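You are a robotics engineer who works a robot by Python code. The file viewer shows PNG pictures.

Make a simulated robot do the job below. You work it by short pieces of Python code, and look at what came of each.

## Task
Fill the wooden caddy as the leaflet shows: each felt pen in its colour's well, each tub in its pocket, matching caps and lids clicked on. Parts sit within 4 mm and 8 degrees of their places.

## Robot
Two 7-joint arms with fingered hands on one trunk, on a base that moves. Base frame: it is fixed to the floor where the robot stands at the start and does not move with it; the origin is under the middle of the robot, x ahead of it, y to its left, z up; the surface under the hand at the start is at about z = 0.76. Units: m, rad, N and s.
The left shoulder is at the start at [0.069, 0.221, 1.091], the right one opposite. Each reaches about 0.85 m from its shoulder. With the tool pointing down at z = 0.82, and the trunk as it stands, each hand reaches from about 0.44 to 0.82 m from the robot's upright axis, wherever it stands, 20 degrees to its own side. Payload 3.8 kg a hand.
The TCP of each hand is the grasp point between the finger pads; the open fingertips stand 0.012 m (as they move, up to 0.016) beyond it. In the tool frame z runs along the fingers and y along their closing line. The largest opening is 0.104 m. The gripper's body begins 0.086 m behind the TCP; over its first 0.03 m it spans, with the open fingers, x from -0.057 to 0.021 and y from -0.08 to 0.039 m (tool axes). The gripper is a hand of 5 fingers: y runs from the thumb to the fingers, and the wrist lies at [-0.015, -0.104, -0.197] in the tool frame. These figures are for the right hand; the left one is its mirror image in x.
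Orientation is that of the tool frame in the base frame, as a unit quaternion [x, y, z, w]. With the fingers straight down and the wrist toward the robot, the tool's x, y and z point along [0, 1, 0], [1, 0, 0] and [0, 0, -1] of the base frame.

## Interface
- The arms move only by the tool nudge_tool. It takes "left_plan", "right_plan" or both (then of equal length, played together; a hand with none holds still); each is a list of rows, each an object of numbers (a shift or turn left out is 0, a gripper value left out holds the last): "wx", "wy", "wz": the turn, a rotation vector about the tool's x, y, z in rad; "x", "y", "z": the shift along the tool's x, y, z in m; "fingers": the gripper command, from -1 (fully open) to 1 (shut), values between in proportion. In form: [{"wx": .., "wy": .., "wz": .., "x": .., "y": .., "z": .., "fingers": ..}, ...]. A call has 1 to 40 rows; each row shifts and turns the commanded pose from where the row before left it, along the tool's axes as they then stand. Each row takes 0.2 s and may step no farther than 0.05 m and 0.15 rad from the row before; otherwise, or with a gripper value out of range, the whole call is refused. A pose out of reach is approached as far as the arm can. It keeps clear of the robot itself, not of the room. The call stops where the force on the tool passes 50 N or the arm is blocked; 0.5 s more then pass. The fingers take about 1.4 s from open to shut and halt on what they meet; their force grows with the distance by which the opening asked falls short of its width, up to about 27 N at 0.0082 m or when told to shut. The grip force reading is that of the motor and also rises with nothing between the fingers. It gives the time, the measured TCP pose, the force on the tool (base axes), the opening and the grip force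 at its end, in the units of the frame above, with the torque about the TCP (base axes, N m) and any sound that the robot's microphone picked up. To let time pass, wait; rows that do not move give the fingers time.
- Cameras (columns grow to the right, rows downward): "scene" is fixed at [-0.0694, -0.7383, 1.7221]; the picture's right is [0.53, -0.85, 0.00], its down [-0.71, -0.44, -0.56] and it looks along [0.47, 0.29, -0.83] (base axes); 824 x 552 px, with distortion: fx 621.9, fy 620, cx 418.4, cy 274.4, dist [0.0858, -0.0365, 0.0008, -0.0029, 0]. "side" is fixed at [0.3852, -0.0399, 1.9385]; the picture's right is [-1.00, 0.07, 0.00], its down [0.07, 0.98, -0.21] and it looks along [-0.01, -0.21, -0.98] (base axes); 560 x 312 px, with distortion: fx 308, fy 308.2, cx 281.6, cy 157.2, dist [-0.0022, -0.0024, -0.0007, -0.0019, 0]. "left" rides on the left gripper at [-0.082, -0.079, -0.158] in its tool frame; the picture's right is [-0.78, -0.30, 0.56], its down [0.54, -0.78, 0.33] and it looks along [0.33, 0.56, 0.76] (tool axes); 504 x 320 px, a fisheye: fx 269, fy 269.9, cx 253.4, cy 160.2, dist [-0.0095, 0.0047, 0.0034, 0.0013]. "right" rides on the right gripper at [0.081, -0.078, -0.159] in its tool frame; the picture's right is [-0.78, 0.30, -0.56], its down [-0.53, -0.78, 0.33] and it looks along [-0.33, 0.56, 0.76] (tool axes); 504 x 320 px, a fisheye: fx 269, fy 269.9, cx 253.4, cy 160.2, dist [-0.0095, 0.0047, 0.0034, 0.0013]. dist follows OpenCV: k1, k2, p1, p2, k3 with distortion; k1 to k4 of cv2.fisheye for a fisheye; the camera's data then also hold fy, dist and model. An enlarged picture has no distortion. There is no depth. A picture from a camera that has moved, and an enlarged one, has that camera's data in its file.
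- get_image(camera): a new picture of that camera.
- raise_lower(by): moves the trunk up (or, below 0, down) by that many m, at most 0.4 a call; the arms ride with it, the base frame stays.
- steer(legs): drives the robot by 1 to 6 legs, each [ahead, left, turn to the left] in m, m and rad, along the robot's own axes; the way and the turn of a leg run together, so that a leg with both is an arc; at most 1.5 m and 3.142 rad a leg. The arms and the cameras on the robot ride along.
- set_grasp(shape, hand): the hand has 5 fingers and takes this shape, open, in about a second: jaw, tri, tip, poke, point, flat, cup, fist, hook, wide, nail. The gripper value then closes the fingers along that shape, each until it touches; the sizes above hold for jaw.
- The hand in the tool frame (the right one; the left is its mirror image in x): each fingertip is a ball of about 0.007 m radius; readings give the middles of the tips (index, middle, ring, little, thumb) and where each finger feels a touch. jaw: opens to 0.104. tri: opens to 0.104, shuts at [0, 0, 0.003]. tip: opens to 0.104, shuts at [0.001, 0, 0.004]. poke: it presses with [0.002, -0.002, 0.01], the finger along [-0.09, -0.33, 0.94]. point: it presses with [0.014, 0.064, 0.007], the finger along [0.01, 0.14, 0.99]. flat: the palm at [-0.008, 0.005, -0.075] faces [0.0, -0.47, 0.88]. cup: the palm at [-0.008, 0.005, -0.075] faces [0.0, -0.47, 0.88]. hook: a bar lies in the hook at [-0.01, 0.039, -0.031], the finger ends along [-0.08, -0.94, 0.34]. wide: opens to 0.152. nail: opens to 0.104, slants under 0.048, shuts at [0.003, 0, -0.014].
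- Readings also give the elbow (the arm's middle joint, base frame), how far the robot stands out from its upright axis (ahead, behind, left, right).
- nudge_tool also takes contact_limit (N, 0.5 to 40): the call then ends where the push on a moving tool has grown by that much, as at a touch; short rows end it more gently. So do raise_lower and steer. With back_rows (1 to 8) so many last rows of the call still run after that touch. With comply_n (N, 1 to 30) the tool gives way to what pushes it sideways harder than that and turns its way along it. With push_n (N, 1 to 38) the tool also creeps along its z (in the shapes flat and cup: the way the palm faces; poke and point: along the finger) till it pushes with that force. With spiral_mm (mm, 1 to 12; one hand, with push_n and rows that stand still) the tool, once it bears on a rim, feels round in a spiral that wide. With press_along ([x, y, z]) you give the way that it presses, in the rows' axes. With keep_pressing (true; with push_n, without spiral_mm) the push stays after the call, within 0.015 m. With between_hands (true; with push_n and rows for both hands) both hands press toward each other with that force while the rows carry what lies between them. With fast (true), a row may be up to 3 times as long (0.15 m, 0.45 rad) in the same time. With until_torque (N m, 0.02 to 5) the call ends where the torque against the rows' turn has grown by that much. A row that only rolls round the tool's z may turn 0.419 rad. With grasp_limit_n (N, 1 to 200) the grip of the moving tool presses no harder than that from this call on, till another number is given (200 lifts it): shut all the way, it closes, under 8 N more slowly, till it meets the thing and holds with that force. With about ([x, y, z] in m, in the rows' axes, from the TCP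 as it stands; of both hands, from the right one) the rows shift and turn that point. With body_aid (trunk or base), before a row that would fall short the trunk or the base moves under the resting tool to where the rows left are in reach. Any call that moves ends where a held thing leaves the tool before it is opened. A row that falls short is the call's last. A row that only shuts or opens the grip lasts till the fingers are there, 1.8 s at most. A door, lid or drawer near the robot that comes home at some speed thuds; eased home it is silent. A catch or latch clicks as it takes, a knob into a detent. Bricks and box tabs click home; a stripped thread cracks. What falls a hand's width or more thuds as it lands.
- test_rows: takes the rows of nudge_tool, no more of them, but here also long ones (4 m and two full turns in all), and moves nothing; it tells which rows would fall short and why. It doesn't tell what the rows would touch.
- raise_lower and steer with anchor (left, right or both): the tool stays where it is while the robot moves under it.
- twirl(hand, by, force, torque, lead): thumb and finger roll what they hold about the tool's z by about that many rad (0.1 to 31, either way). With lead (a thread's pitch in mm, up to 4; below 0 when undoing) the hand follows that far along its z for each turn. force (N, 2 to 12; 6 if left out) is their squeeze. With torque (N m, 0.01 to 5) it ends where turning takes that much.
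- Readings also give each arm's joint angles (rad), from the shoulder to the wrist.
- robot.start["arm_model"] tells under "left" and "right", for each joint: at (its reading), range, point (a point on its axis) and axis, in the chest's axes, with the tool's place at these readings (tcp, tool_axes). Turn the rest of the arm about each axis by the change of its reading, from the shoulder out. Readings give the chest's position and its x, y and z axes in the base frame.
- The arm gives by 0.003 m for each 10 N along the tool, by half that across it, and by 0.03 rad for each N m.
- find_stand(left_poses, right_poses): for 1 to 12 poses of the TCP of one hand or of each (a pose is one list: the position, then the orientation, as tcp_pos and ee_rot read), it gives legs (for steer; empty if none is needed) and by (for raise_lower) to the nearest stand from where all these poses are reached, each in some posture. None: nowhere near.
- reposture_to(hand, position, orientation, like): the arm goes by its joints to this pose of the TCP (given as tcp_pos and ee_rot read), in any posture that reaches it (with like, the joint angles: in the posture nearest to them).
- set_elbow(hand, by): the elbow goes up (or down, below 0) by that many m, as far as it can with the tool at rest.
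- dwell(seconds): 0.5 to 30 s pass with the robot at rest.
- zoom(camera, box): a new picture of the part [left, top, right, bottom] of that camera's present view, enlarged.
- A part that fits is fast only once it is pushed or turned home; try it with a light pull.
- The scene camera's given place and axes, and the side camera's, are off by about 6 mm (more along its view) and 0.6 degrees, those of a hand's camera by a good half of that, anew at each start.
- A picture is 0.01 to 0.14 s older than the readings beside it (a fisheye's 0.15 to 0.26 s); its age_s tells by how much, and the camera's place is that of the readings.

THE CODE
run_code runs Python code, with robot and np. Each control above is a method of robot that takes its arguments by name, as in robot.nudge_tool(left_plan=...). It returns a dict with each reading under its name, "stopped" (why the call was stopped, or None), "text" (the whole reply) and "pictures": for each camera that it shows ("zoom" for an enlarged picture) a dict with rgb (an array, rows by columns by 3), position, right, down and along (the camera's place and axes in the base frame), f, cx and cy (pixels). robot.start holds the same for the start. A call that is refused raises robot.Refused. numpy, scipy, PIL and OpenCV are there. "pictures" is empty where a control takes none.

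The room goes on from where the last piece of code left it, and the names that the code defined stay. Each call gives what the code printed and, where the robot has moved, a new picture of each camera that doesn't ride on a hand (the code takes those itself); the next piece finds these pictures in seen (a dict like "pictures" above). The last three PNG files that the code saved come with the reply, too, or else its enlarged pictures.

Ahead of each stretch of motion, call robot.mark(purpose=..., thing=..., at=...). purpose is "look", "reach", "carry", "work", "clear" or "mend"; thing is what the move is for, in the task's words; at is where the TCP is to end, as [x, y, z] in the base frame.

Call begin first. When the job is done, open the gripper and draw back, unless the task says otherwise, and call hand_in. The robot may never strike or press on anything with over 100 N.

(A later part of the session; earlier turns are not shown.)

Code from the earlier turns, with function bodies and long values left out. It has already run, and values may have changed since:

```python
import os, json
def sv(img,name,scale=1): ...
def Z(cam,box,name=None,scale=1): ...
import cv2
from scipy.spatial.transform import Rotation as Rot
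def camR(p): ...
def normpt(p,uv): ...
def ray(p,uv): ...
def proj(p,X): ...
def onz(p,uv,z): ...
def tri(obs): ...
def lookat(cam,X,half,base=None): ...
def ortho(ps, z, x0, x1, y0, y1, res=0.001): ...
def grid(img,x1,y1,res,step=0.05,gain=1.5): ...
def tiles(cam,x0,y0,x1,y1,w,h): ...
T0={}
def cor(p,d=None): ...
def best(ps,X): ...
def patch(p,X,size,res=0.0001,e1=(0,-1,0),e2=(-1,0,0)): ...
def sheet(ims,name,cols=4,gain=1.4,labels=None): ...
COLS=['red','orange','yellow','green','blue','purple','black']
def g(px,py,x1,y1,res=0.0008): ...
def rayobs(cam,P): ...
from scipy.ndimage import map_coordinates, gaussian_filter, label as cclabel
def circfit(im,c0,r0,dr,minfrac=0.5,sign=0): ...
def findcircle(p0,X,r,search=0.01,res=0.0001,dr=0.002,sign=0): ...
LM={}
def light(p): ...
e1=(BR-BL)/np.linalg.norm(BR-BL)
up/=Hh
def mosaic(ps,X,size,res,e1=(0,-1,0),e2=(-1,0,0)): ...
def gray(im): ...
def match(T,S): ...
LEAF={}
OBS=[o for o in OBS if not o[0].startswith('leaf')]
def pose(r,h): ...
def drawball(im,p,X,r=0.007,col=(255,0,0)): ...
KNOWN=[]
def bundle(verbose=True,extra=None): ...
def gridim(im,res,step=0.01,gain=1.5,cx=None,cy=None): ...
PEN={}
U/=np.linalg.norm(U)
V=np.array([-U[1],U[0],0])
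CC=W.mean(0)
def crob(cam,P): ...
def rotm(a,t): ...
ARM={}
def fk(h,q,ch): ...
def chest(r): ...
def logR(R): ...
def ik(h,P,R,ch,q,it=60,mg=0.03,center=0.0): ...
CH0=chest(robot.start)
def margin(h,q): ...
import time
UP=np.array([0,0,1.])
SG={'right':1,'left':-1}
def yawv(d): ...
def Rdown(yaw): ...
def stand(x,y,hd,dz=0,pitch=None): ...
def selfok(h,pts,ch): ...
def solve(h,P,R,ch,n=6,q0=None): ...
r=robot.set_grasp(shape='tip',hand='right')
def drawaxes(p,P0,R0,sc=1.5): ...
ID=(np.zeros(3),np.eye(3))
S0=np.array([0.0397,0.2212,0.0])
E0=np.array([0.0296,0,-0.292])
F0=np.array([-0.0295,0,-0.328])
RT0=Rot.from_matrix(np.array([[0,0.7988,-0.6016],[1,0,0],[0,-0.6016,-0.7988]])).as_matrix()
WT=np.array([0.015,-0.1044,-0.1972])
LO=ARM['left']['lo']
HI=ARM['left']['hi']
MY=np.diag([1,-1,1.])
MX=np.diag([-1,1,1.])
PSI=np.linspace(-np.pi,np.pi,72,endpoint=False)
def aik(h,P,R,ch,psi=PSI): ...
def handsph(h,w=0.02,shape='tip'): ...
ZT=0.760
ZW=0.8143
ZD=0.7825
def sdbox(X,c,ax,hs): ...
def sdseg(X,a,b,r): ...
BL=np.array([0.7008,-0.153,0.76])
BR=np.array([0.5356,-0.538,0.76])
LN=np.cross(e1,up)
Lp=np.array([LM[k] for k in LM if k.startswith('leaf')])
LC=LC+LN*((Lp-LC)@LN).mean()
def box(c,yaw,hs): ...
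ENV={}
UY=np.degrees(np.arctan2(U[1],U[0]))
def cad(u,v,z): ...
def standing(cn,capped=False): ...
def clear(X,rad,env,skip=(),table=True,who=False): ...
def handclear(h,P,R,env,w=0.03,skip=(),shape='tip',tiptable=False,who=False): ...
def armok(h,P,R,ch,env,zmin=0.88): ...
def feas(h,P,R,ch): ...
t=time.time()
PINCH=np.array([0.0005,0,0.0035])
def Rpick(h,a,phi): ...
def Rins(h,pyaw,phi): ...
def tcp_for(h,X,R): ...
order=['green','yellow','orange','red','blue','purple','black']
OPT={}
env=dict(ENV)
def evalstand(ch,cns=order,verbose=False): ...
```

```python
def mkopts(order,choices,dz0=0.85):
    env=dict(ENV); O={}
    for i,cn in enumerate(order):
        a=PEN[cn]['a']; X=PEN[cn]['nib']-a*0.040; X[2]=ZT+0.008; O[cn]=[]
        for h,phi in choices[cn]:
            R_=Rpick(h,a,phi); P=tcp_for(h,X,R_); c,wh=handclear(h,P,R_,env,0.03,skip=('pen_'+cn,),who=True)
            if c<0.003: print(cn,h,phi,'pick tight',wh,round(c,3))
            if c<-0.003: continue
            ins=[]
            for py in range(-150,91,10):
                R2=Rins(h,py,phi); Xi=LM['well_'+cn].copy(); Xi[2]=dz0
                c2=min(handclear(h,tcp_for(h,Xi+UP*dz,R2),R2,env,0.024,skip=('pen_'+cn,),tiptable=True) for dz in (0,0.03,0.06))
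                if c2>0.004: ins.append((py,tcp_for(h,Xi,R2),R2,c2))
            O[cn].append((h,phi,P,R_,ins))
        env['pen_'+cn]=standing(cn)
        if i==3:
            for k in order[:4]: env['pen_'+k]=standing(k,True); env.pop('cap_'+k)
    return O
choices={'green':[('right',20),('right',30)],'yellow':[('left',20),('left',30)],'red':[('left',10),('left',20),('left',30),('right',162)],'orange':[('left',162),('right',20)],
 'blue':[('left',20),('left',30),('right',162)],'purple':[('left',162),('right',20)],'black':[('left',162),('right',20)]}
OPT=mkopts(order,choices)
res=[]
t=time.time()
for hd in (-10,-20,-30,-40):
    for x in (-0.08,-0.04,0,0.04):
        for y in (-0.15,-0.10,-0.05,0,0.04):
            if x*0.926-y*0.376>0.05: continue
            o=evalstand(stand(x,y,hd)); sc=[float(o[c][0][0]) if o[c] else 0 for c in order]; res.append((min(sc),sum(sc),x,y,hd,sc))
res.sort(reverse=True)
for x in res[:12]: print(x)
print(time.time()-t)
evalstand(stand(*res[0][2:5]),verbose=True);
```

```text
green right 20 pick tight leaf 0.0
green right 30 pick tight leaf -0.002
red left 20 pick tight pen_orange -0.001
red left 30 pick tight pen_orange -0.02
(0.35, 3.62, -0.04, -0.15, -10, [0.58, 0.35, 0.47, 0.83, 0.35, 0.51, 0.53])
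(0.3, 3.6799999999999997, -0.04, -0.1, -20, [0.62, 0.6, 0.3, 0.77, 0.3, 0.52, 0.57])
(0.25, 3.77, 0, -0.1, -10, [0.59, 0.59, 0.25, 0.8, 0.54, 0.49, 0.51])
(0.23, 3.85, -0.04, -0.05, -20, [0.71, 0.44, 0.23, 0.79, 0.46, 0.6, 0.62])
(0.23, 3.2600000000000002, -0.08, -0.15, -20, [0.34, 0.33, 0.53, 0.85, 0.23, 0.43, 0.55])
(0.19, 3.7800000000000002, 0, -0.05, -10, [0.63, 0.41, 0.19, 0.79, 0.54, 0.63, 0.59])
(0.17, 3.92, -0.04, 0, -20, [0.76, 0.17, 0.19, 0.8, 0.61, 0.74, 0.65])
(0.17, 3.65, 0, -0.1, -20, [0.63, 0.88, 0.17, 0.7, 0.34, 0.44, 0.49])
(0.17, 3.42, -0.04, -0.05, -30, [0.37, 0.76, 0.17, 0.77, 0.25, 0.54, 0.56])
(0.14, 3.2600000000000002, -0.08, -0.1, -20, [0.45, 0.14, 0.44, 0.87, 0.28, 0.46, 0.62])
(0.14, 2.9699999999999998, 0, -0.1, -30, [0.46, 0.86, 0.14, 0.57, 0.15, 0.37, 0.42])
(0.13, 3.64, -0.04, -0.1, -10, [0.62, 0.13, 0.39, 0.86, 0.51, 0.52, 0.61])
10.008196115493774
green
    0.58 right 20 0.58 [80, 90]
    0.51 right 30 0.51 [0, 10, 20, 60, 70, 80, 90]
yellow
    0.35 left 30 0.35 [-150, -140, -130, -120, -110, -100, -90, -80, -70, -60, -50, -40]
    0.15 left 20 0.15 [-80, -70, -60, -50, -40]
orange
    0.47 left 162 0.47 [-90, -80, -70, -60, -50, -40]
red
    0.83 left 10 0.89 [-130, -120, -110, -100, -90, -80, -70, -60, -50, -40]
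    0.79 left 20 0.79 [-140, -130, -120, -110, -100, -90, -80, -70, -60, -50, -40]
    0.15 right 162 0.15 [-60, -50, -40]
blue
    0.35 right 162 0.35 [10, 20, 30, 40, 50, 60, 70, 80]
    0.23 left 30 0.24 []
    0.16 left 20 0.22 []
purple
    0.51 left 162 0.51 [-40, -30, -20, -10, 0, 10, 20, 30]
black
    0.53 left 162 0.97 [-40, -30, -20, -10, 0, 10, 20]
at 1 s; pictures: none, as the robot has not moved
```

```python
STATE={'r':r}
def cur(h): return pose(STATE['r'],h)
def expR(v):
    t=np.linalg.norm(v); return np.eye(3) if t<1e-9 else rotm(v/t,t)
def lerp(A,B,t): return (A[0]*(1-t)+B[0]*t, A[1]@expR(logR(A[1].T@B[1])*t))
def pdist(A,B,v=0.04,w=0.13): return max(np.linalg.norm(A[0]-B[0])/v,np.linalg.norm(logR(A[1].T@B[1]))/w)
def dense(wps,blend=0.4):
    out=[wps[0]]; n=len(wps); prev=wps[0]
    def seg(A,B):
        k=max(1,int(pdist(A,B)*6)); return [lerp(A,B,(i+1)/k) for i in range(k)]
    for i in range(1,n-1):
        b=blend[i-1] if isinstance(blend,(list,tuple)) else blend
        d0=pdist(wps[i-1],wps[i]); d1=pdist(wps[i],wps[i+1]); d=min(d0,d1)
        a=lerp(wps[i],wps[i-1],min(0.5,b*min(1,2*d/max(d0,1e-9)))); c=lerp(wps[i],wps[i+1],min(0.5,b*min(1,2*d/max(d1,1e-9))))
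        out+=seg(prev,a); k=max(4,int((pdist(a,wps[i])+pdist(wps[i],c))*6))
        out+=[lerp(lerp(a,wps[i],t),lerp(wps[i],c,t),t) for t in (np.arange(k)+1)/k]; prev=c
    return out+seg(prev,wps[-1])
def timed(path,v=0.04,w=0.13,ramp=2.0,n=None):
    s=np.r_[0,np.cumsum([pdist(a,b,v,w) for a,b in zip(path[:-1],path[1:])])]; L=s[-1]
    if L<1e-6: return [path[-1]]*(n or 1)
    n=n or max(1,int(np.ceil(L+min(ramp,L)))); 
    tt=np.linspace(0,n,2001); rp=min(ramp,n/2); vel=np.minimum(1,np.minimum(tt,n-tt)/rp+1e-6); ss=np.cumsum(vel); ss=(ss-ss[0])/(ss[-1]-ss[0])*L
    out=[]
    for k in range(1,n+1):
        x=np.interp(k,tt,ss); i=min(len(path)-2,np.searchsorted(s,x,side='right')-1); out.append(lerp(path[i],path[i+1],min(1,(x-s[i])/max(s[i+1]-s[i],1e-9))))
    return out
def torows(start,poses,grip=None):
    rows=[];A=start
    for i,B in enumerate(poses):
        d=A[1].T@(B[0]-A[0]); w=logR(A[1].T@B[1]); row=dict(x=d[0],y=d[1],z=d[2],wx=w[0],wy=w[1],wz=w[2]); row={k:round(float(x),6) for k,x in row.items()}
        if grip is not None:
            gv=grip[i] if isinstance(grip,(list,np.ndarray)) else grip
            if gv is not None: row['fingers']=float(gv)
        rows.append(row);A=B
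    return rows
def gw(w): return float(np.clip(1-2*w/0.104,-1,1))
def plan(h,wps,start=None,blend=0.4,**k):
    s=start or cur(h); return timed(dense([s]+list(wps),blend),**k)
def test(h,poses,step=1):
    ps=list(poses)
    while len(ps)>40: ps=ps[-1::-2][::-1]
    t=robot.test_rows(**{h+'_plan':torows(cur(h),ps)}); return t['text'].split('\n'+h+' fingertips')[0]
def track(h,poses,q=None,ch=None,maxstep=0.45):
    "best continuous posture path by DP: returns the least joint margin along it and the postures"
    ch=ch or chest(STATE['r']); q=np.array(STATE['r'][h+'_joint angles']) if q is None else q
    prevQ=q[None]; val=np.array([9.]); cost=np.array([0.]); back=[];Qs=[];Ms=[];Es=[]
    for i,(P,R) in enumerate(poses):
        o=armok(h,P,R,ch,None,0.86)
        if o is None: return None,i
        Q,El,Wp,m=o; D=np.abs(Q[:,None]-prevQ[None]); ok=D.max(-1)<maxstep
        c=cost[None]+(D**2).sum(-1)+np.where(ok,0,1e3)+(np.where(m<-0.02,1e3,0)+np.exp(-m/0.15)*0.05)[:,None]
        b=c.argmin(1); cost=c.min(1); back.append(b);Qs.append(Q);Ms.append(m);Es.append(El);prevQ=Q
        if cost.min()>500: return None,i
    k=cost.argmin(); qq=[];mm=[];ee=[]
    for i in range(len(poses)-1,-1,-1): qq.append(Qs[i][k]);mm.append(Ms[i][k]);ee.append(Es[i][k]);k=back[i][k]
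    return np.array(qq[::-1]),np.array(mm[::-1])
def pathclear(h,poses,w=0.03,skip=(),held=None,shape='tip',env=None):
    env=env or ENV; out=[]
    for i,(P,R) in enumerate(poses):
        c=handclear(h,P,R,env,w,skip,shape,who=True)
        if held is not None:
            c2=clear(P+held[:,:3]@R.T,held[:,3],env,skip,who=True); c2=(c2[0],'held:'+str(c2[1])); c=min(c,c2)
        out.append((round(float(c[0])*1000),c[1]))
    return out
def brief(r,hs=('left','right')):
    print('t',r['time_s'],'stopped:',r['stopped'])
    for h in hs: print(h,r[h+'_tcp_pos'],r[h+'_ee_rot'],'F',r[h+'_wrist_force'],'T',r[h+'_torque'],'w',r[h+'_width'],'gf',r[h+'_gripper_force'],'q',r[h+'_joint angles'],'tips',r[h+'_fingertips'][0],r[h+'_fingertips'][4])
    known=('time_s','left_','right_','trunk','robot x','stands','chest')
    for l in r['text'].split('\n'):
        if not l.startswith(known) or 'touch' in l or 'mean' in l: print('  >',l)
def run(h,poses,grip=None,quiet=False,**k):
    rows=torows(cur(h),poses,grip)
    for i in range(0,len(rows),40):
        r=robot.nudge_tool(**{h+'_plan':rows[i:i+40]},**k); STATE['r']=r
        if r['stopped']: break
    if not quiet:
        brief(r,(h,)); P,R_=cur(h); print('err mm',(P-poses[-1][0])*1000,'deg',np.degrees(logR(R_@poses[-1][1].T)))
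    return r
def shift(A,d): return (A[0]+np.asarray(d,float),A[1])
def penpick(cn,h,phi,back=0.040,roll=0,z=0.0078):
    a=PEN[cn]['a']; X=PEN[cn]['nib']-a*back; X[2]=ZT+z; R_=rotm(a,np.radians(roll))@Rpick(h,a,phi); return tcp_for(h,X,R_),R_
def penins(cn,h,phi,py,z):
    X=LM['well_'+cn].copy(); X[2]=z; R_=Rins(h,py,phi); return tcp_for(h,X,R_),R_
for phi in (25,30,35):
  for roll in (0,-5):
    G=penpick('green','right',phi,roll=roll); s_=handsph('right',0.028); X=G[0]+s_[:,:3]@G[1].T
    print(phi,roll,G[1][:,1],[(k,round(float(clear(X,s_[:,3],{k:ENV[k]},table=False))*1000)) for k in ('leaf','bar')],[(py,round(feas('right',*penins('green','right',phi,py,0.85),CH0),2),round(1000*handclear('right',*penins('green','right',phi,py,0.85),ENV,0.024))) for py in (0,20,40,60)])
```

```text
25 0 [ 0.912  -0.4102  0.    ] [('leaf', 0), ('bar', 45)] [(0, np.float64(0.12), 11), (20, np.float64(0.06), 5), (40, np.float64(0.13), 5), (60, np.float64(0.33), 5)]
25 -5 [ 0.9085 -0.4086  0.0872] [('leaf', 4), ('bar', 37)] [(0, np.float64(0.12), 11), (20, np.float64(0.06), 5), (40, np.float64(0.13), 5), (60, np.float64(0.33), 5)]
30 0 [ 0.912  -0.4102 -0.    ] [('leaf', -1), ('bar', 32)] [(0, np.float64(0.11), 16), (20, np.float64(0.04), 10), (40, np.float64(0.11), 10), (60, np.float64(0.29), 10)]
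30 -5 [ 0.9085 -0.4086  0.0872] [('leaf', 2), ('bar', 24)] [(0, np.float64(0.11), 16), (20, np.float64(0.04), 10), (40, np.float64(0.11), 10), (60, np.float64(0.29), 10)]
35 0 [ 0.912  -0.4102  0.    ] [('leaf', -2), ('bar', 18)] [(0, np.float64(0.11), 21), (20, np.float64(0.03), 15), (40, np.float64(0.09), 15), (60, np.float64(0.26), 15)]
35 -5 [ 0.9085 -0.4086  0.0872] [('leaf', 1), ('bar', 10)] [(0, np.float64(0.11), 21), (20, np.float64(0.03), 15), (40, np.float64(0.09), 15), (60, np.float64(0.26), 15)]
at 1 s; pictures: none, as the robot has not moved
```

```python
h='right'
print([(py,round(float(feas('right',*penins('green','right',30,py,0.85),CH0)),2),round(float(feas('right',*penins('green','right',30,py,0.93),CH0)),2)) for py in (50,60,70,80,90,100)])
G=penpick('green',h,30,roll=-3)
away=np.array([-0.912,0.41,0])
H1=shift(G,UP*0.05+away*0.004); H0=shift(G,UP*0.12+away*0.015)
p1=plan(h,[H0,H1])
I=penins('green',h,30,80,0.85)
L1=shift(G,UP*0.10+away*0.02)
p2=plan(h,[L1,shift(I,UP*0.085),shift(I,UP*0.055)],start=G,blend=[0.4,0.3])
allp=p1+[G]+p2+[I]
print(len(p1),len(p2),test(h,allp))
q,m=track(h,allp); print(np.round(m,2) if q is not None else m)
if q is not None: print(q[[0,len(p1),-1]])
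def heldpen(h,phi,back=0.040):
    f=np.radians(phi); at=np.array([SG[h]*np.cos(f),0,-np.sin(f)]); return np.array([[*(PINCH*np.array([SG[h],1,1])+at*t),0.0075] for t in np.linspace(back-0.1207+0.007,back,12)])
print(pathclear(h,p1,0.06)); print(pathclear(h,p2,0.016,skip=('pen_green',),held=heldpen(h,30)))
```

```text
[(50, 0.19, 0.07), (60, 0.29, 0.18), (70, 0.41, 0.31), (80, 0.55, 0.45), (90, 0.69, 0.6), (100, 0.85, 0.75)]
12 17 every row is in reach
[-0.    0.05  0.08  0.1   0.12  0.13  0.14  0.12  0.13  0.19  0.25  0.27  0.38  0.35  0.28  0.2   0.19  0.23  0.29  0.33  0.36  0.39  0.41  0.41
  0.41  0.42  0.43  0.44  0.47  0.48  0.55]
[[ 0.1899  1.1685  1.0574  1.961   1.3705 -2.0088  0.0291]
 [ 0.6734  0.7253 -0.5195  1.7205  0.0027 -1.6307  0.6366]
 [-0.0694  0.624   0.4379  1.9634  1.5568 -1.0376  0.3403]]
[(280, 'bar'), (258, 'bar'), (231, 'bar'), (204, 'bar'), (175, 'bar'), (149, 'bar'), (126, 'leaf'), (99, 'leaf'), (71, 'leaf'), (44, 'leaf'), (26, 'leaf'), (19, 'leaf')]
[(9, 'leaf'), (29, 'leaf'), (56, 'leaf'), (75, 'bar'), (76, 'bar'), (75, 'bar'), (72, 'held:bar'), (63, 'held:bar'), (53, 'held:bar'), (45, 'held:bar'), (37, 'held:bar'), (32, 'held:bar'), (30, 'held:bar'), (33, 'held:bar'), (37, 'held:bar'), (19, 'held:bar'), (10, 'held:bar')]
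at 1 s; pictures: scene, side
```

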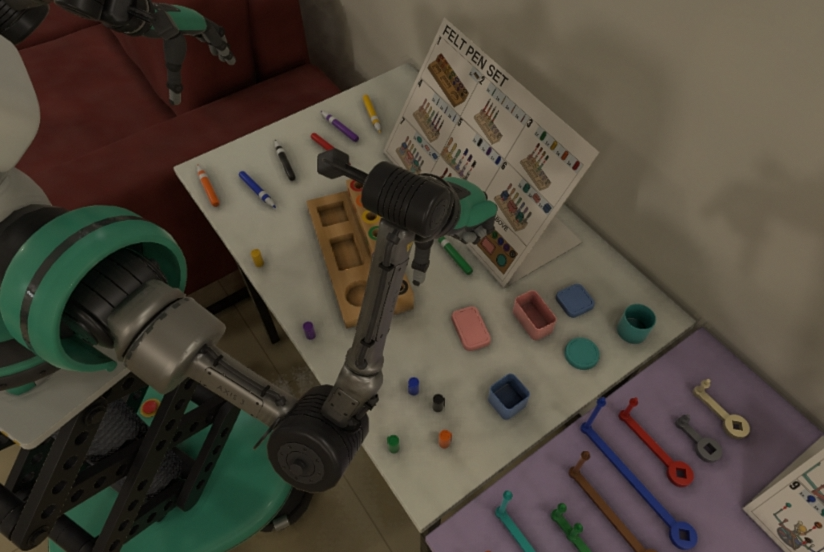

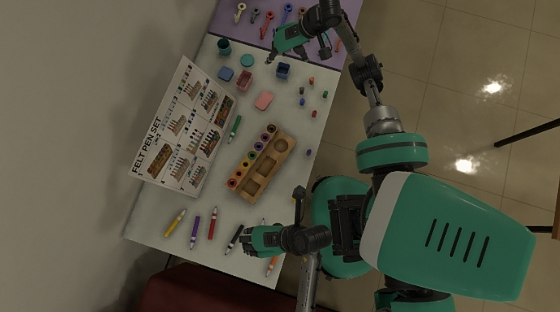

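```python
robot.mark(purpose='reach',thing='green felt pen',at=list(map(float,G[0])))
r=run('right',p1,grip=gw(0.028)); print(r['right_fingertips'], r['chest position'])
P0,R0=cur('right')
def shots(X,cams,half=None):
    out={}
    for c in cams:
        out[c]=lookat(c,X,(half or {}).get(c,{'side':26,'scene':46,'left':60,'right':60}[c]))
    return out
def overlay(p,balls=(),lines=(),sc=1.5,gain=1.5):
    q=cor(p); q=dict(q); q['f']=q['f']*sc; q['cx']=(q['cx']+0.5)*sc-0.5; q['cy']=(q['cy']+0.5)*sc-0.5
    im=cv2.resize(np.clip(p['rgb']*float(gain),0,255).astype(np.uint8),None,fx=sc,fy=sc,interpolation=cv2.INTER_CUBIC)
    for b in balls: drawball(im,q,np.array(b[:3]),b[3],(255,0,0) if len(b)<5 else b[4])
    for l in lines: cv2.polylines(im,[(proj(q,np.array(l))*16).astype(np.int32)],False,(0,255,255),1,cv2.LINE_AA,4)
    return im
def tipballs(h,r=None):
    r=r or STATE['r']; P,R=pose(r,h); return [[*(P+R@np.array(t)),0.007] for t in r[h+'_fingertips']]
def penline(cn): return [PEN[cn]['nib']+PEN[cn]['a']*0.004,PEN[cn]['nib']-PEN[cn]['a']*0.1207]
S=shots(P0-UP*0.01,['scene','side','right','left'])
for c,n in zip(['scene','side','right'],'abc'): sv(overlay(S[c],tipballs('right'),[penline('green')],sc=2 if c!='scene' else 1.5),n+'.png')
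```

```text
t 3.8 stopped: None
right [0.5559, -0.3935, 0.8224] [0.815, 0.518, -0.204, 0.163] F [0.4, 0.0, -0.1] T [0.01, 0.02, 0.0] w 0.0273 gf 0.0 q [-0.813, 2.32, 0.572, 1.808, 0.944, -1.26, 1.403] tips [0.0006, 0.0211, 0.0035] [0.0001, -0.0219, 0.0024]
  > right joints allow a turn about the tool's z of: [0.873, -2.269]
err mm [ 0.0213 -1.2953  1.3234] deg [-0.1525 -0.0553 -0.0718]
[[0.0006, 0.0211, 0.0035], [-0.0091, -0.0038, -0.0469], [-0.0252, -0.0069, -0.0561], [-0.0369, -0.0082, -0.0626], [0.0001, -0.0219, 0.0024]] [0.0317, -0.0003, 1.0984]
at 4 s; pictures: scene, side, a.png, b.png, c.png
```

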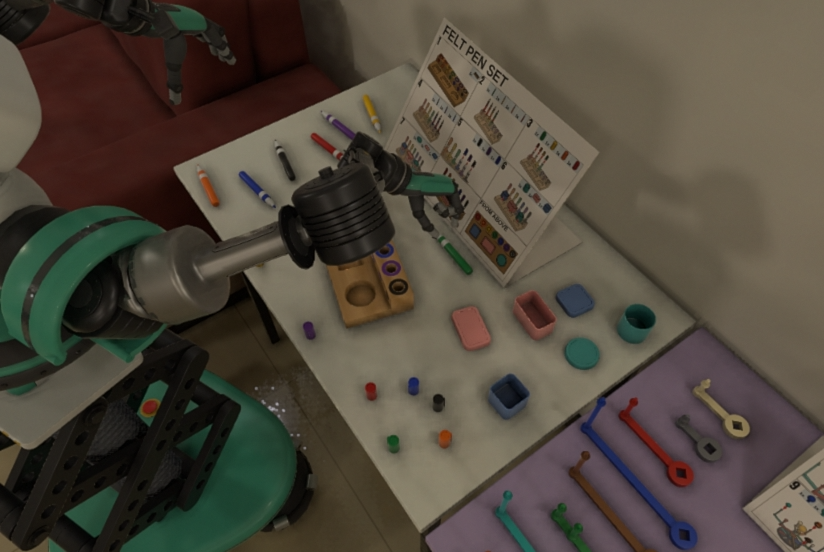

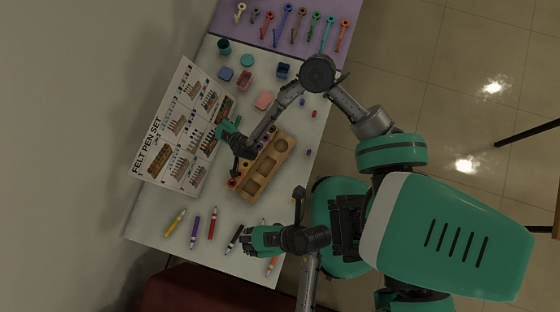

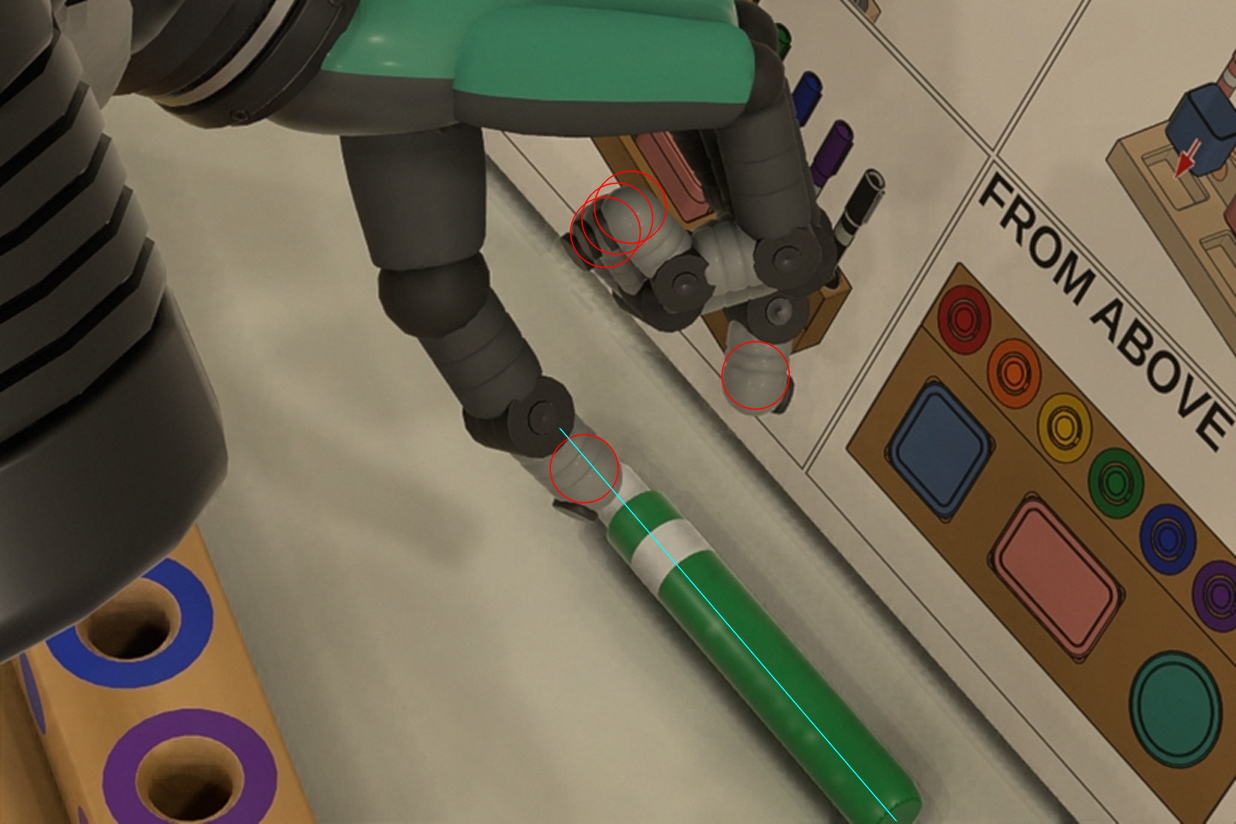

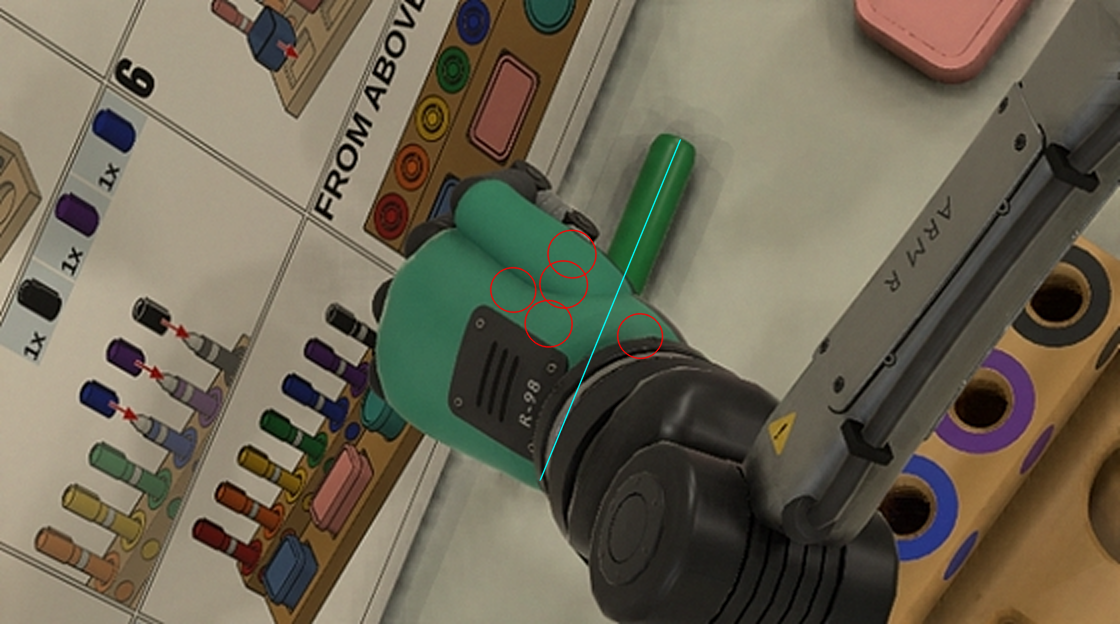

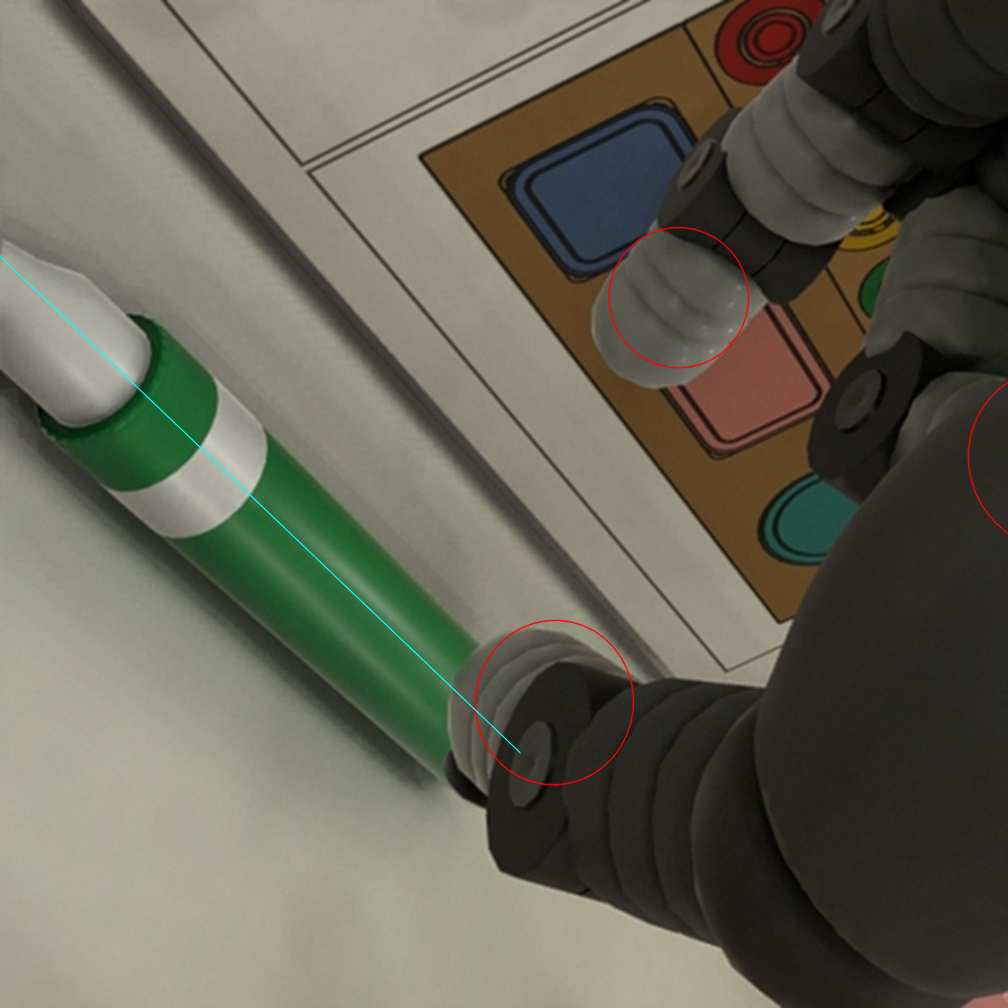

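```python
def visible(b,X,mg=15):
    if (X-b['position'])@b['along']<0.03: return False
    u,v=proj(b,X); H,W=b['rgb'].shape[:2]; return mg<u<W-mg and mg<v<H-mg
def addview(cam,key,wells=COLS,leaf=True,verbose=True):
    b=robot.get_image(camera=cam)['pictures'][cam]; b['cam']=cam; n=0; msg=[]
    for cn in wells:
        X=LM['well_'+cn]
        if not visible(b,X): continue
        dist=np.linalg.norm(X-b['position']); p=lookat(cam,X,max(b['f']*0.03/dist,b['rgb'].shape[1]/12*(0.56 if cam=='side' else 0.67 if cam=='scene' else 1)),b); p['key']=key
        Xc,rr,q,uv,im=findcircle(p,X,0.0175,0.004)
        if q>0.7 and abs(rr-0.0175)<0.0005: OBS.append(('well_'+cn,light(p),uv,1 if q>0.9 else 2)); msg.append('%s %s'%(cn,np.round((Xc-X)[:2]*1000,1)))
    if leaf:
      for nm,Tm in LEAF.items():
        X=LM[nm]
        if not visible(b,X,25): continue
        dist=np.linalg.norm(X-b['position']); p=lookat(cam,X,min(110,max(b['f']*0.032/dist,25)),b); p['key']=key
        S_=gaussian_filter(gray(patch(cor(p),X,0.042,0.0003,e1,-up)[0]),1.0); d,q=match(Tm,S_)
        if q>0.88:
            X2=X+e1*d[0]*0.0003-up*d[1]*0.0003; OBS.append((nm,light(p),proj(cor(p),X2),2.0)); msg.append('%s %s'%(nm,np.round(d*0.3,1)))
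    if verbose: print(cam,'; '.join(msg))
addview('right','r1'); addview('scene','s',leaf=False); addview('left','left0',leaf=False)
KN0=list(KNOWN); KNOWN=[(p,X,uv,0.002) for p,X,uv,s in KN0]
tb=tipballs('right')
KNOWN+=[(light(S['scene']),np.array(tb[0][:3]),(np.array([755,379])+0.5)/1.5-0.5,0.0008),(light(S['scene']),np.array(tb[4][:3]),(np.array([584,471])+0.5)/1.5-0.5,0.0008)]
s=bundle()
```

```text
right yellow [-1.  -1.7]; leaf5 [3.7 2.3]; leaf6 [3.7 2.1]; leaf7 [3.6 2. ]; leaf10 [3.3 2.1]; leaf11 [3.3 2.1]; leaf16 [3.1 2. ]; leaf17 [2.9 2.1]; leaf22 [3.7 1.9]
scene purple [ 0. -0.]; black [-0.1 -0. ]
left red [0.2 0.4]; orange [0.1 0.4]; yellow [0.1 0.3]; green [-0.1  0.4]
rms 0.1848581818370634
scene [-1.6382  1.0263 -7.5659  4.5336 -6.6342 -2.9791] [1.6946 1.2917 1.5303 1.0977 1.4336 1.7704]
side [-2.0019 -0.2396 -3.5646  1.578  -1.1487  3.8944] [1.9565 1.7004 1.5392 1.3177 1.6298 1.8331]
left [-6.4426  1.7808 -3.9835  3.1545  4.2852 -6.855 ] [0.8954 0.8911 1.2568 1.9482 1.7672 2.0435]
right [-0.1751 -1.8877 -5.8334 -0.7106 -3.2136  4.4077] [0.8893 0.7317 0.759  1.7984 1.556  1.763 ]
left0 [-0.0368  0.0518 -0.0453  0.1793  0.3872 -0.4216]
r1 [ 0.5005 -0.4152 -0.464   1.4341  0.692  -0.8845]
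right0 [-0.2294  0.3185  0.3933 -1.3537 -0.4554  1.1733]
cap_black [ 0.2701 -0.5543  0.795 ] [0.7133 0.7717 0.9493]
cap_blue [ 0.2736 -0.5054  0.795 ] [0.691  0.7593 0.951 ]
cap_orange [ 0.2254 -0.5939  0.795 ] [0.7542 0.8444 0.9503]
cap_purple [ 0.2654 -0.2964  0.795 ] [0.7326 0.8132 0.9562]
cap_red [ 0.2291 -0.4516  0.795 ] [0.711  0.8342 0.9739]
cap_yellow [ 0.3366 -0.1193  0.795 ] [0.8903 0.837  0.9575]
nib_black [0.602  0.0583 0.7691] [1.2188 0.9585 1.1569]
nib_blue [ 0.4562 -0.0585  0.7689] [1.0043 0.8479 1.1314]
nib_green [ 0.5743 -0.3595  0.7688] [0.8364 0.648  1.13  ]
nib_orange [0.4589 0.146  0.769 ] [1.3412 1.1327 1.1856]
nib_purple [0.7283 0.0304 0.7687] [1.2727 0.9611 1.1498]
nib_red [ 0.6322 -0.1151  0.7688] [1.0388 0.776  1.1475]
nib_yellow [ 0.7458 -0.1145  0.7686] [1.1228 0.8205 1.124 ]
well_black [ 0.4027 -0.3918  0.8164] [0.633  0.5954 0.8614]
well_blue [ 0.4553 -0.3262  0.8163] [0.6628 0.5775 0.8598]
well_green [ 0.4816 -0.2934  0.8163] [0.6834 0.5736 0.8516]
well_orange [ 0.5342 -0.2279  0.8163] [0.7482 0.5904 0.8657]
well_purple [ 0.429  -0.359   0.8163] [0.6451 0.581  0.8606]
well_red [ 0.5605 -0.1951  0.8163] [0.7872 0.6061 0.8694]
well_yellow [ 0.508  -0.2606  0.8163] [0.7114 0.5775 0.8555]
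at 4 s; pictures: 153_zoom.png, 154_zoom.png, 155_zoom.png
```

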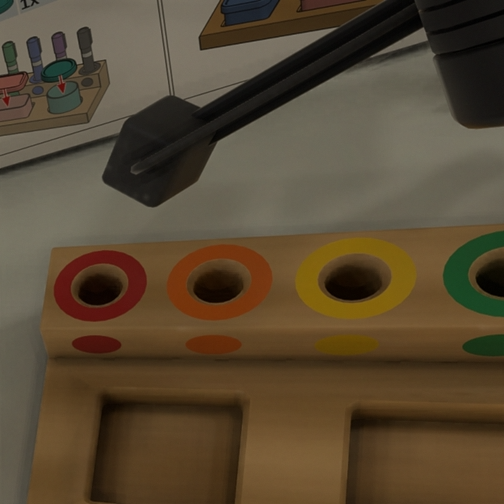

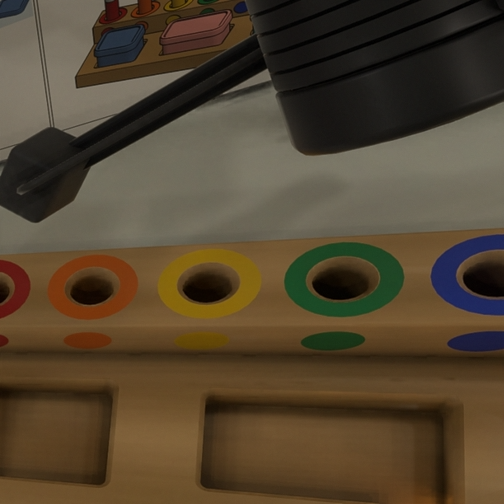

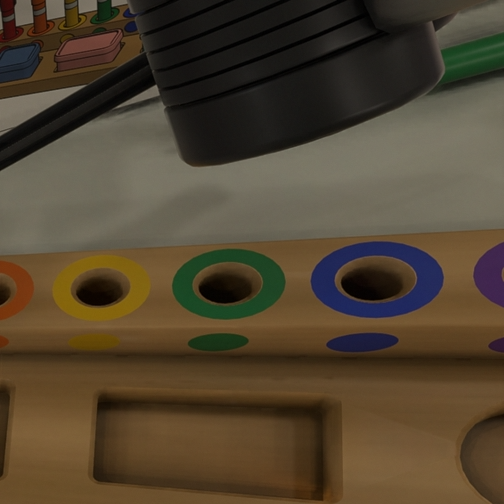

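```python
LM0={'nib_black':[0.6032,0.0592],'nib_blue':[0.4574,-0.0577],'nib_green':[0.5755,-0.3586],'nib_orange':[0.4602,0.1468],'nib_purple':[0.7296,0.0313],'nib_red':[0.6334,-0.1143],'nib_yellow':[0.747,-0.1137]}
for cn in COLS: PEN[cn]['off']=PEN[cn]['nib'][:2]-np.array(LM0['nib_'+cn])
PLACED={}
def update():
    global ZT,ZW,ZD,U,V,CC,UY,LC,LN,e1,up
    Wl=np.array([LM['well_'+c] for c in COLS]); U=Wl[6]-Wl[0];U[2]=0;U/=np.linalg.norm(U); V=np.array([-U[1],U[0],0]); CC=Wl.mean(0); UY=np.degrees(np.arctan2(U[1],U[0]))
    ZW=CC[2]; ZT=ZW-0.055; ZD=ZT+0.0225
    for cn in COLS:
        PEN[cn]['nib']=np.r_[LM['nib_'+cn][:2]+PEN[cn]['off'],ZT+0.0075]
        ENV['pen_'+cn]=('s',PEN[cn]['nib'].copy(),PEN[cn]['nib']-PEN[cn]['a']*0.115,0.0075) if cn not in PLACED else standing(cn,PLACED[cn])
    ENV['deck']=box(cad(0,-0.042,ZT+0.011),UY,[0.147,0.063,0.0115]); ENV['bar']=box(cad(0,0,ZT+0.0275),UY,[0.147,0.021,0.0275])
    Lp=np.array([LM[k] for k in LM if k.startswith('leaf')]); c=Lp.mean(0); n=np.linalg.svd(Lp-c)[2][2]; n*=np.sign(n[2])
    a=np.cross(UP,n); a/=np.linalg.norm(a); a*=np.sign(a@e1); u=np.cross(n,a); u*=np.sign(u[2])
    LC=LC+n*((c-LC)@n); ENV['leaf']=('b',LC-n*0.003,np.array([a,u,n]).T,np.array([0.21,0.1485,0.003])); return n,((Lp-c)@n).std()
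print(update(),ZT)
def intool(p,uv,h,axis,val,r=None):
    P,R=pose(r or STATE['r'],h); q=cor(p); o=R.T@(q['position']-P); d=R.T@ray(q,uv); return o+d*(val-o[axis])/d[axis]
print('index DIP',intool(S['right'],(703/2,165/2),'right',0,0.0115),'index PIP',intool(S['right'],(838/2,15/2),'right',0,0.015),'mid DIP',intool(S['right'],(860/2,400/2),'right',0,-0.001),'thumb IP',intool(S['right'],(531/2,765/2),'right',0,0.009))
print('little PIP',intool(S['scene'],(786/1.5,259/1.5),'right',0,-0.051),'little DIP',intool(S['scene'],(685/1.5,284/1.5),'right',0,-0.047),'index DIP',intool(S['scene'],(779/1.5,310/1.5),'right',0,-0.005),'thumb IP',intool(S['scene'],(543/1.5,415/1.5),'right',0,-0.008),'thumb MCP',intool(S['scene'],(434/1.5,285/1.5),'right',0,0.002))
s_=handsph('right',0.028); X=P0+s_[:,:3]@R0.T
S2=shots(P0+R0@np.array([0,0,-0.05]),['scene','side','left'],{'scene':80,'side':40,'left':70})
for c,n in zip(['scene','side','left'],'abc'): sv(overlay(S2[c],np.c_[X,s_[:,3]],sc=2 if c!='scene' else 1.5),n+'.png')
```

```text
(array([-0.7896,  0.3532,  0.5018]), np.float64(0.00010001131236442804)) 0.7613010697323088
index DIP [ 0.0115  0.023  -0.0179] index PIP [ 0.015   0.0283 -0.0399] mid DIP [-0.001   0.0005 -0.0343] thumb IP [ 0.009  -0.0339 -0.0185]
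little PIP [-0.051   0.0139 -0.0432] little DIP [-0.047  -0.0064 -0.0473] index DIP [-0.005   0.0288 -0.01  ] thumb IP [-0.008  -0.0291 -0.0172] thumb MCP [ 0.002  -0.0378 -0.0498]
at 4 s; pictures: a.png, b.png, c.png
```

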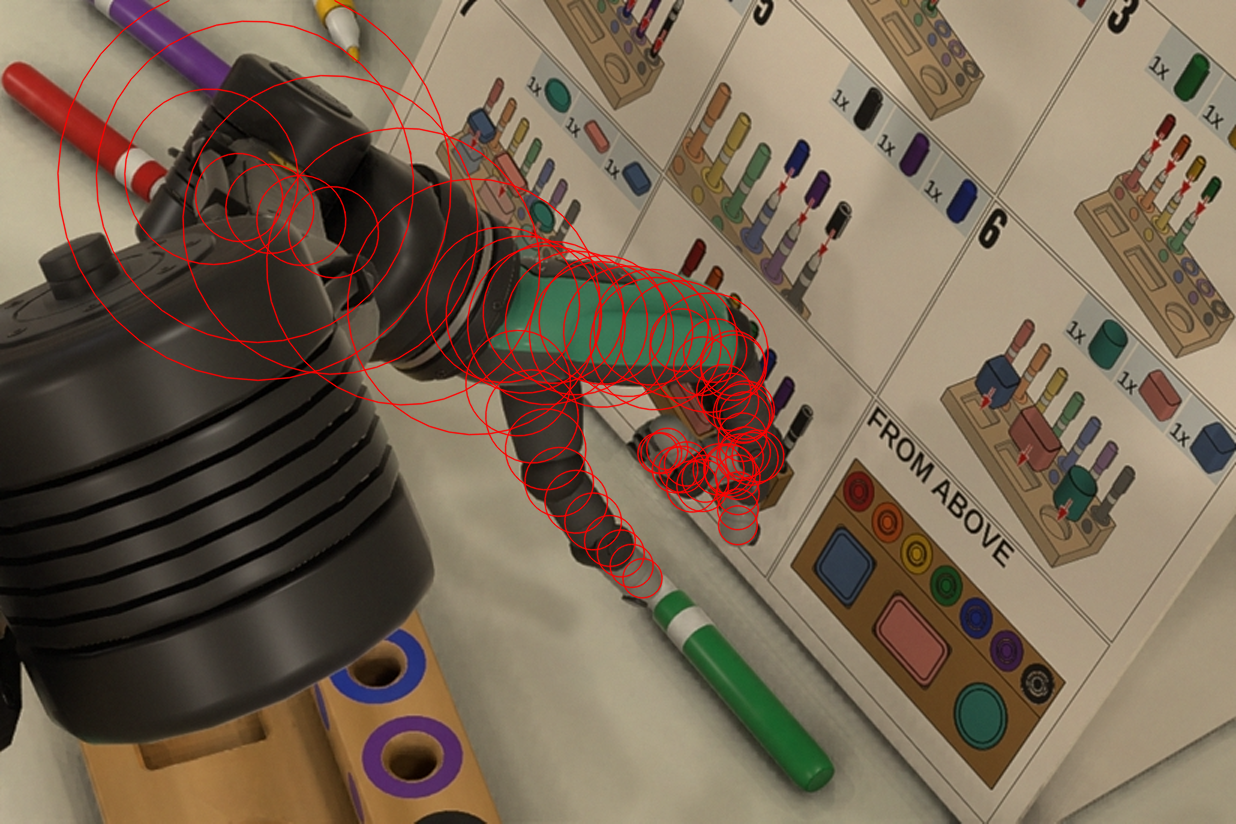

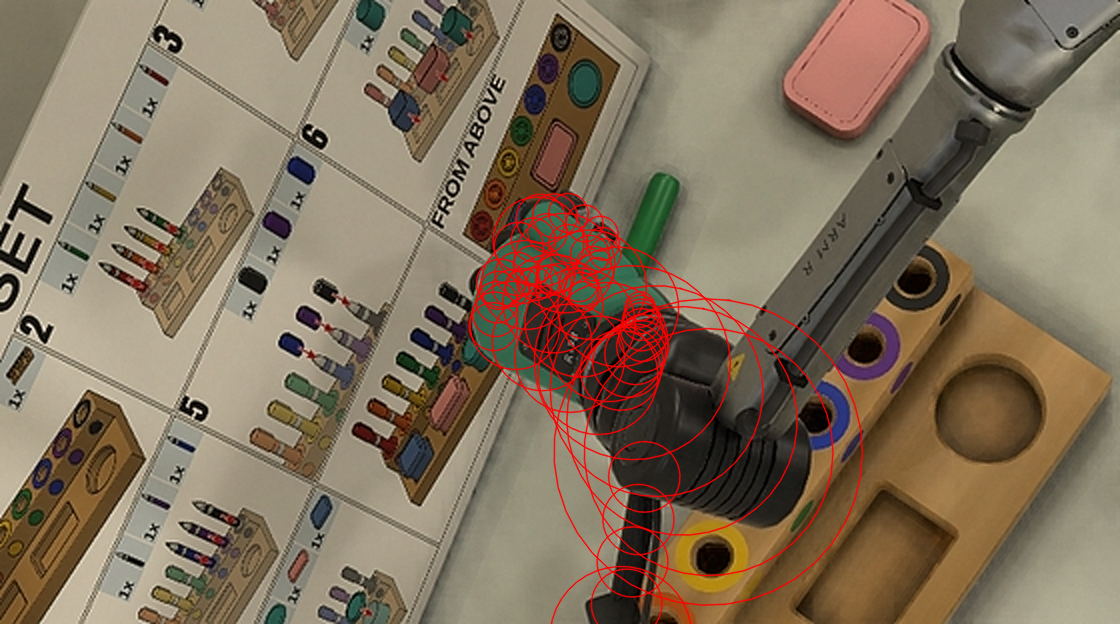

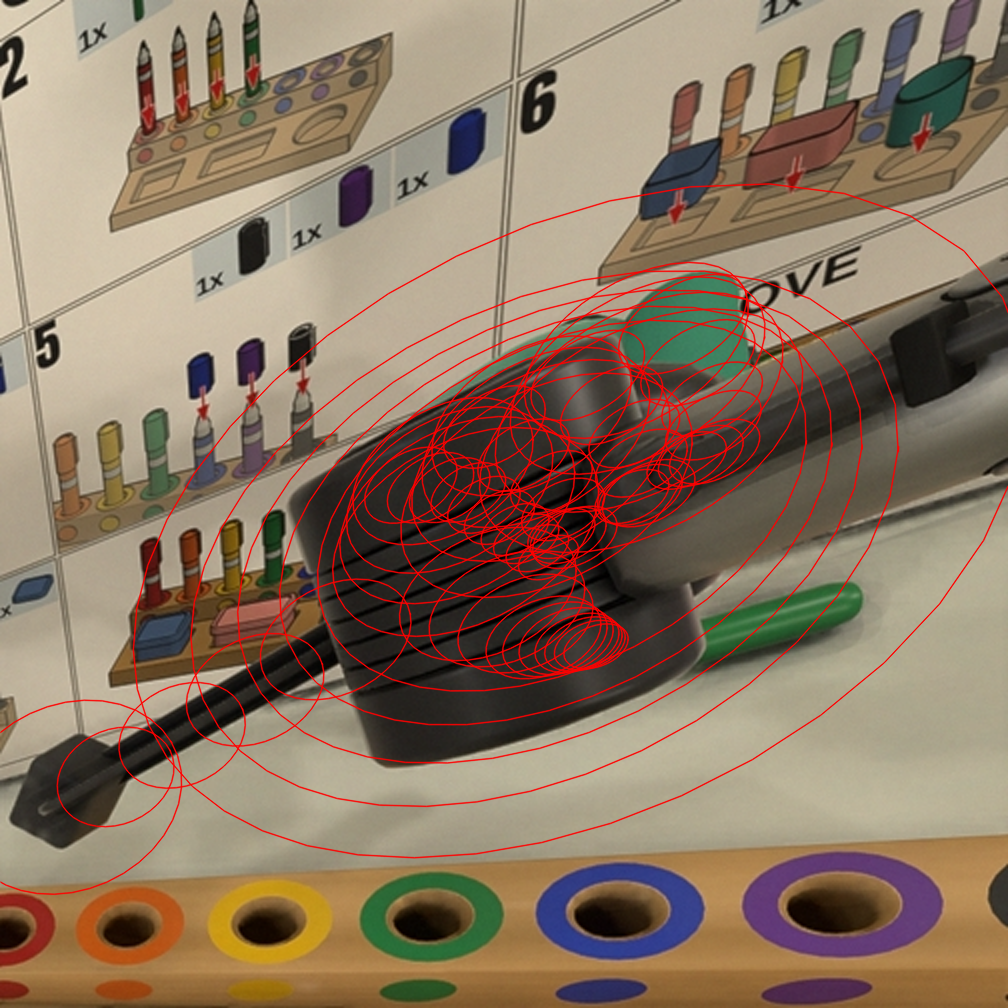

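```python
def handsph(h,w=0.02,shape='tip'):
    y=w/2+0.007; s=[]
    def chain(pts,rs,n=3):
        for i in range(len(pts)-1):
            for t in np.linspace(0,1,n,endpoint=False): s.append([*(np.array(pts[i])*(1-t)+np.array(pts[i+1])*t),rs[i]*(1-t)+rs[i+1]*t])
        s.append([*pts[-1],rs[-1]])
    fr=w/0.104
    def finger(x,xm,dz=0): chain([(x,y,0.004+dz),((3*x+xm)/4,y+0.008-0.012*fr,-0.013+dz),((x+xm)/2,0.025+0.024*fr,-0.035+dz),(xm,0.027,-0.068+dz*0.5)],[0.0075,0.008,0.009,0.011])
    finger(0.001 if shape=='tip' else 0.006,0.012)
    chain([(0,-y,0.003),(0.001,-y-0.012+0.008*fr,-0.017),(0.002,-0.034-0.016*fr,-0.049),(0.003,-0.036,-0.085)],[0.008,0.009,0.012,0.018])
    if shape=='tip': chain([(-0.009,-0.004,-0.046),(-0.009,0.001,-0.030),(-0.009,0.023,-0.029),(-0.009,0.03,-0.066)],[0.007,0.009,0.009,0.011],2)
    else: finger(-0.011,-0.009)
    if shape=='jaw': finger(-0.028,-0.029,-0.004); finger(-0.043,-0.047,-0.018)
    else:
        chain([(-0.025,-0.007,-0.055),(-0.026,-0.003,-0.038),(-0.028,0.019,-0.035),(-0.029,0.026,-0.068)],[0.007,0.009,0.009,0.011],2)
        chain([(-0.037,-0.008,-0.062),(-0.04,-0.006,-0.046),(-0.044,0.014,-0.043),(-0.047,0.018,-0.075)],[0.007,0.008,0.009,0.011],2)
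    for x in (-0.038,-0.017,0.003):
        chain([(x,0.017,-0.08),(x*0.8-0.003,-0.035,-0.112)],[0.02,0.022],3)
    chain([(-0.015,-0.05,-0.125),(-0.015,-0.104,-0.197)],[0.04,0.045],3)
    s.append([-0.015,-0.104,-0.197,0.056])
    chain([(0.02,-0.075,-0.158),(0.075,-0.085,-0.165)],[0.012,0.012],3); s.append([0.085,-0.084,-0.167,0.022])
    s=np.array(s)
    if h=='left': s[:,0]*=-1
    return s
PINCH=np.array([0.0003,-0.0003,0.003])
G=penpick('green','right',30,roll=-1.5,z=0.0055)
pp=plan('right',[G],v=0.02,ramp=1)
print(pathclear('right',pp,0.028))
r=run('right',pp,contact_limit=2.0)
tb=tipballs('right'); print(np.array(tb)[[0,4]], r.get('right_touch'))
print(r['text'])
S=shots(cur('right')[0],['scene','right'],{'scene':35,'right':45})
for c,n in zip(S,'abc'): sv(overlay(S[c],tipballs('right'),[penline('green')],sc=1.3),n+'.png')
```

```text
[(27, 'leaf'), (16, 'pen_green'), (7, 'pen_green'), (3, 'leaf')]
t 6.6 stopped: stopped in row 4 (right hand): the force on the tool changed by as much as was asked; the commanded pose now lies on the row's line, as far along as the tool got
right [0.5573, -0.394, 0.7734] [0.812, 0.523, -0.21, 0.151] F [0.0, -0.6, 0.2] T [0.0, 0.01, 0.01] w 0.0277 gf 0.1 q [-0.944, 2.37, 0.574, 1.721, 0.925, -1.189, 1.449] tips [0.0006, 0.0211, 0.0035] [0.0001, -0.0219, 0.0024]
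  > right_touch: [-, -, -, -, [0.0033, -0.0247, 0.0121]]
  > right joints allow a turn about the tool's z of: [0.698, -2.094]
  > stopped in row 4 (right hand): the force on the tool changed by as much as was asked; the commanded pose now lies on the row's line, as far along as the tool got
err mm [-1.3506  0.9866  3.8439] deg [0.0588 0.0118 0.1814]
[[ 0.5761 -0.4037  0.7706  0.007 ]
 [ 0.5369 -0.3861  0.7707  0.007 ]] [None, None, None, None, [0.0033, -0.0247, 0.0121]]
time_s: 6.6
left_tcp_pos: [0.43, -0.016, 1.08]
left_ee_rot: [0.707, 0.707, 0.0, -0.001]
left_wrist_force: [-0.2, 0.0, 0.6]
left_torque: [-0.02, 0.0, 0.03]
left_width: 0.1037
left_gripper_force: 0.0
left_shape: jaw
left_fingertips: [[-0.006, 0.0579, 0.003], [0.011, 0.0585, 0.0036], [0.0283, 0.0602, -0.0001], [0.0428, 0.0567, -0.0188], [-0.0002, -0.0594, 0.0028]]
left_joint angles: [1.88, 0.34, -1.082, 1.995, 1.182, -2.012, 1.436]
left_elbow: [0.3505, 0.2921, 1.1312]
right_tcp_pos: [0.5573, -0.394, 0.7734]
right_ee_rot: [0.812, 0.523, -0.21, 0.151]
right_wrist_force: [0.0, -0.6, 0.2]
right_torque: [0.0, 0.01, 0.01]
right_width: 0.0277
right_gripper_force: 0.1
right_shape: tip
right_fingertips: [[0.0006, 0.0211, 0.0035], [-0.0091, -0.0038, -0.0469], [-0.0252, -0.0069, -0.0561], [-0.0369, -0.0082, -0.0626], [0.0001, -0.0219, 0.0024]]
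right_touch: [-, -, -, -, [0.0033, -0.0247, 0.0121]]
right_joint angles: [-0.944, 2.37, 0.574, 1.721, 0.925, -1.189, 1.449]
right_elbow: [0.2823, -0.4135, 1.1558]
right joints allow a turn about the tool's z of: [0.698, -2.094]
trunk travel left (down, up): [-0.174, 0.283]
robot x, y, heading: [-0.0014, -0.0023, 0.003]
stands out: [0.615, 0.316, 0.358, 0.493]
chest position: [0.0316, -0.0003, 1.0983]
chest axes: [[0.9782, -0.0001, -0.2078], [0.0001, 1.0, 0.0], [0.2078, 0.0, 0.9782]]
stopped in row 4 (right hand): the force on the tool changed by as much as was asked; the commanded pose now lies on the row's line, as far along as the tool got
at 7 s; pictures: scene, side, a.png, b.png
```

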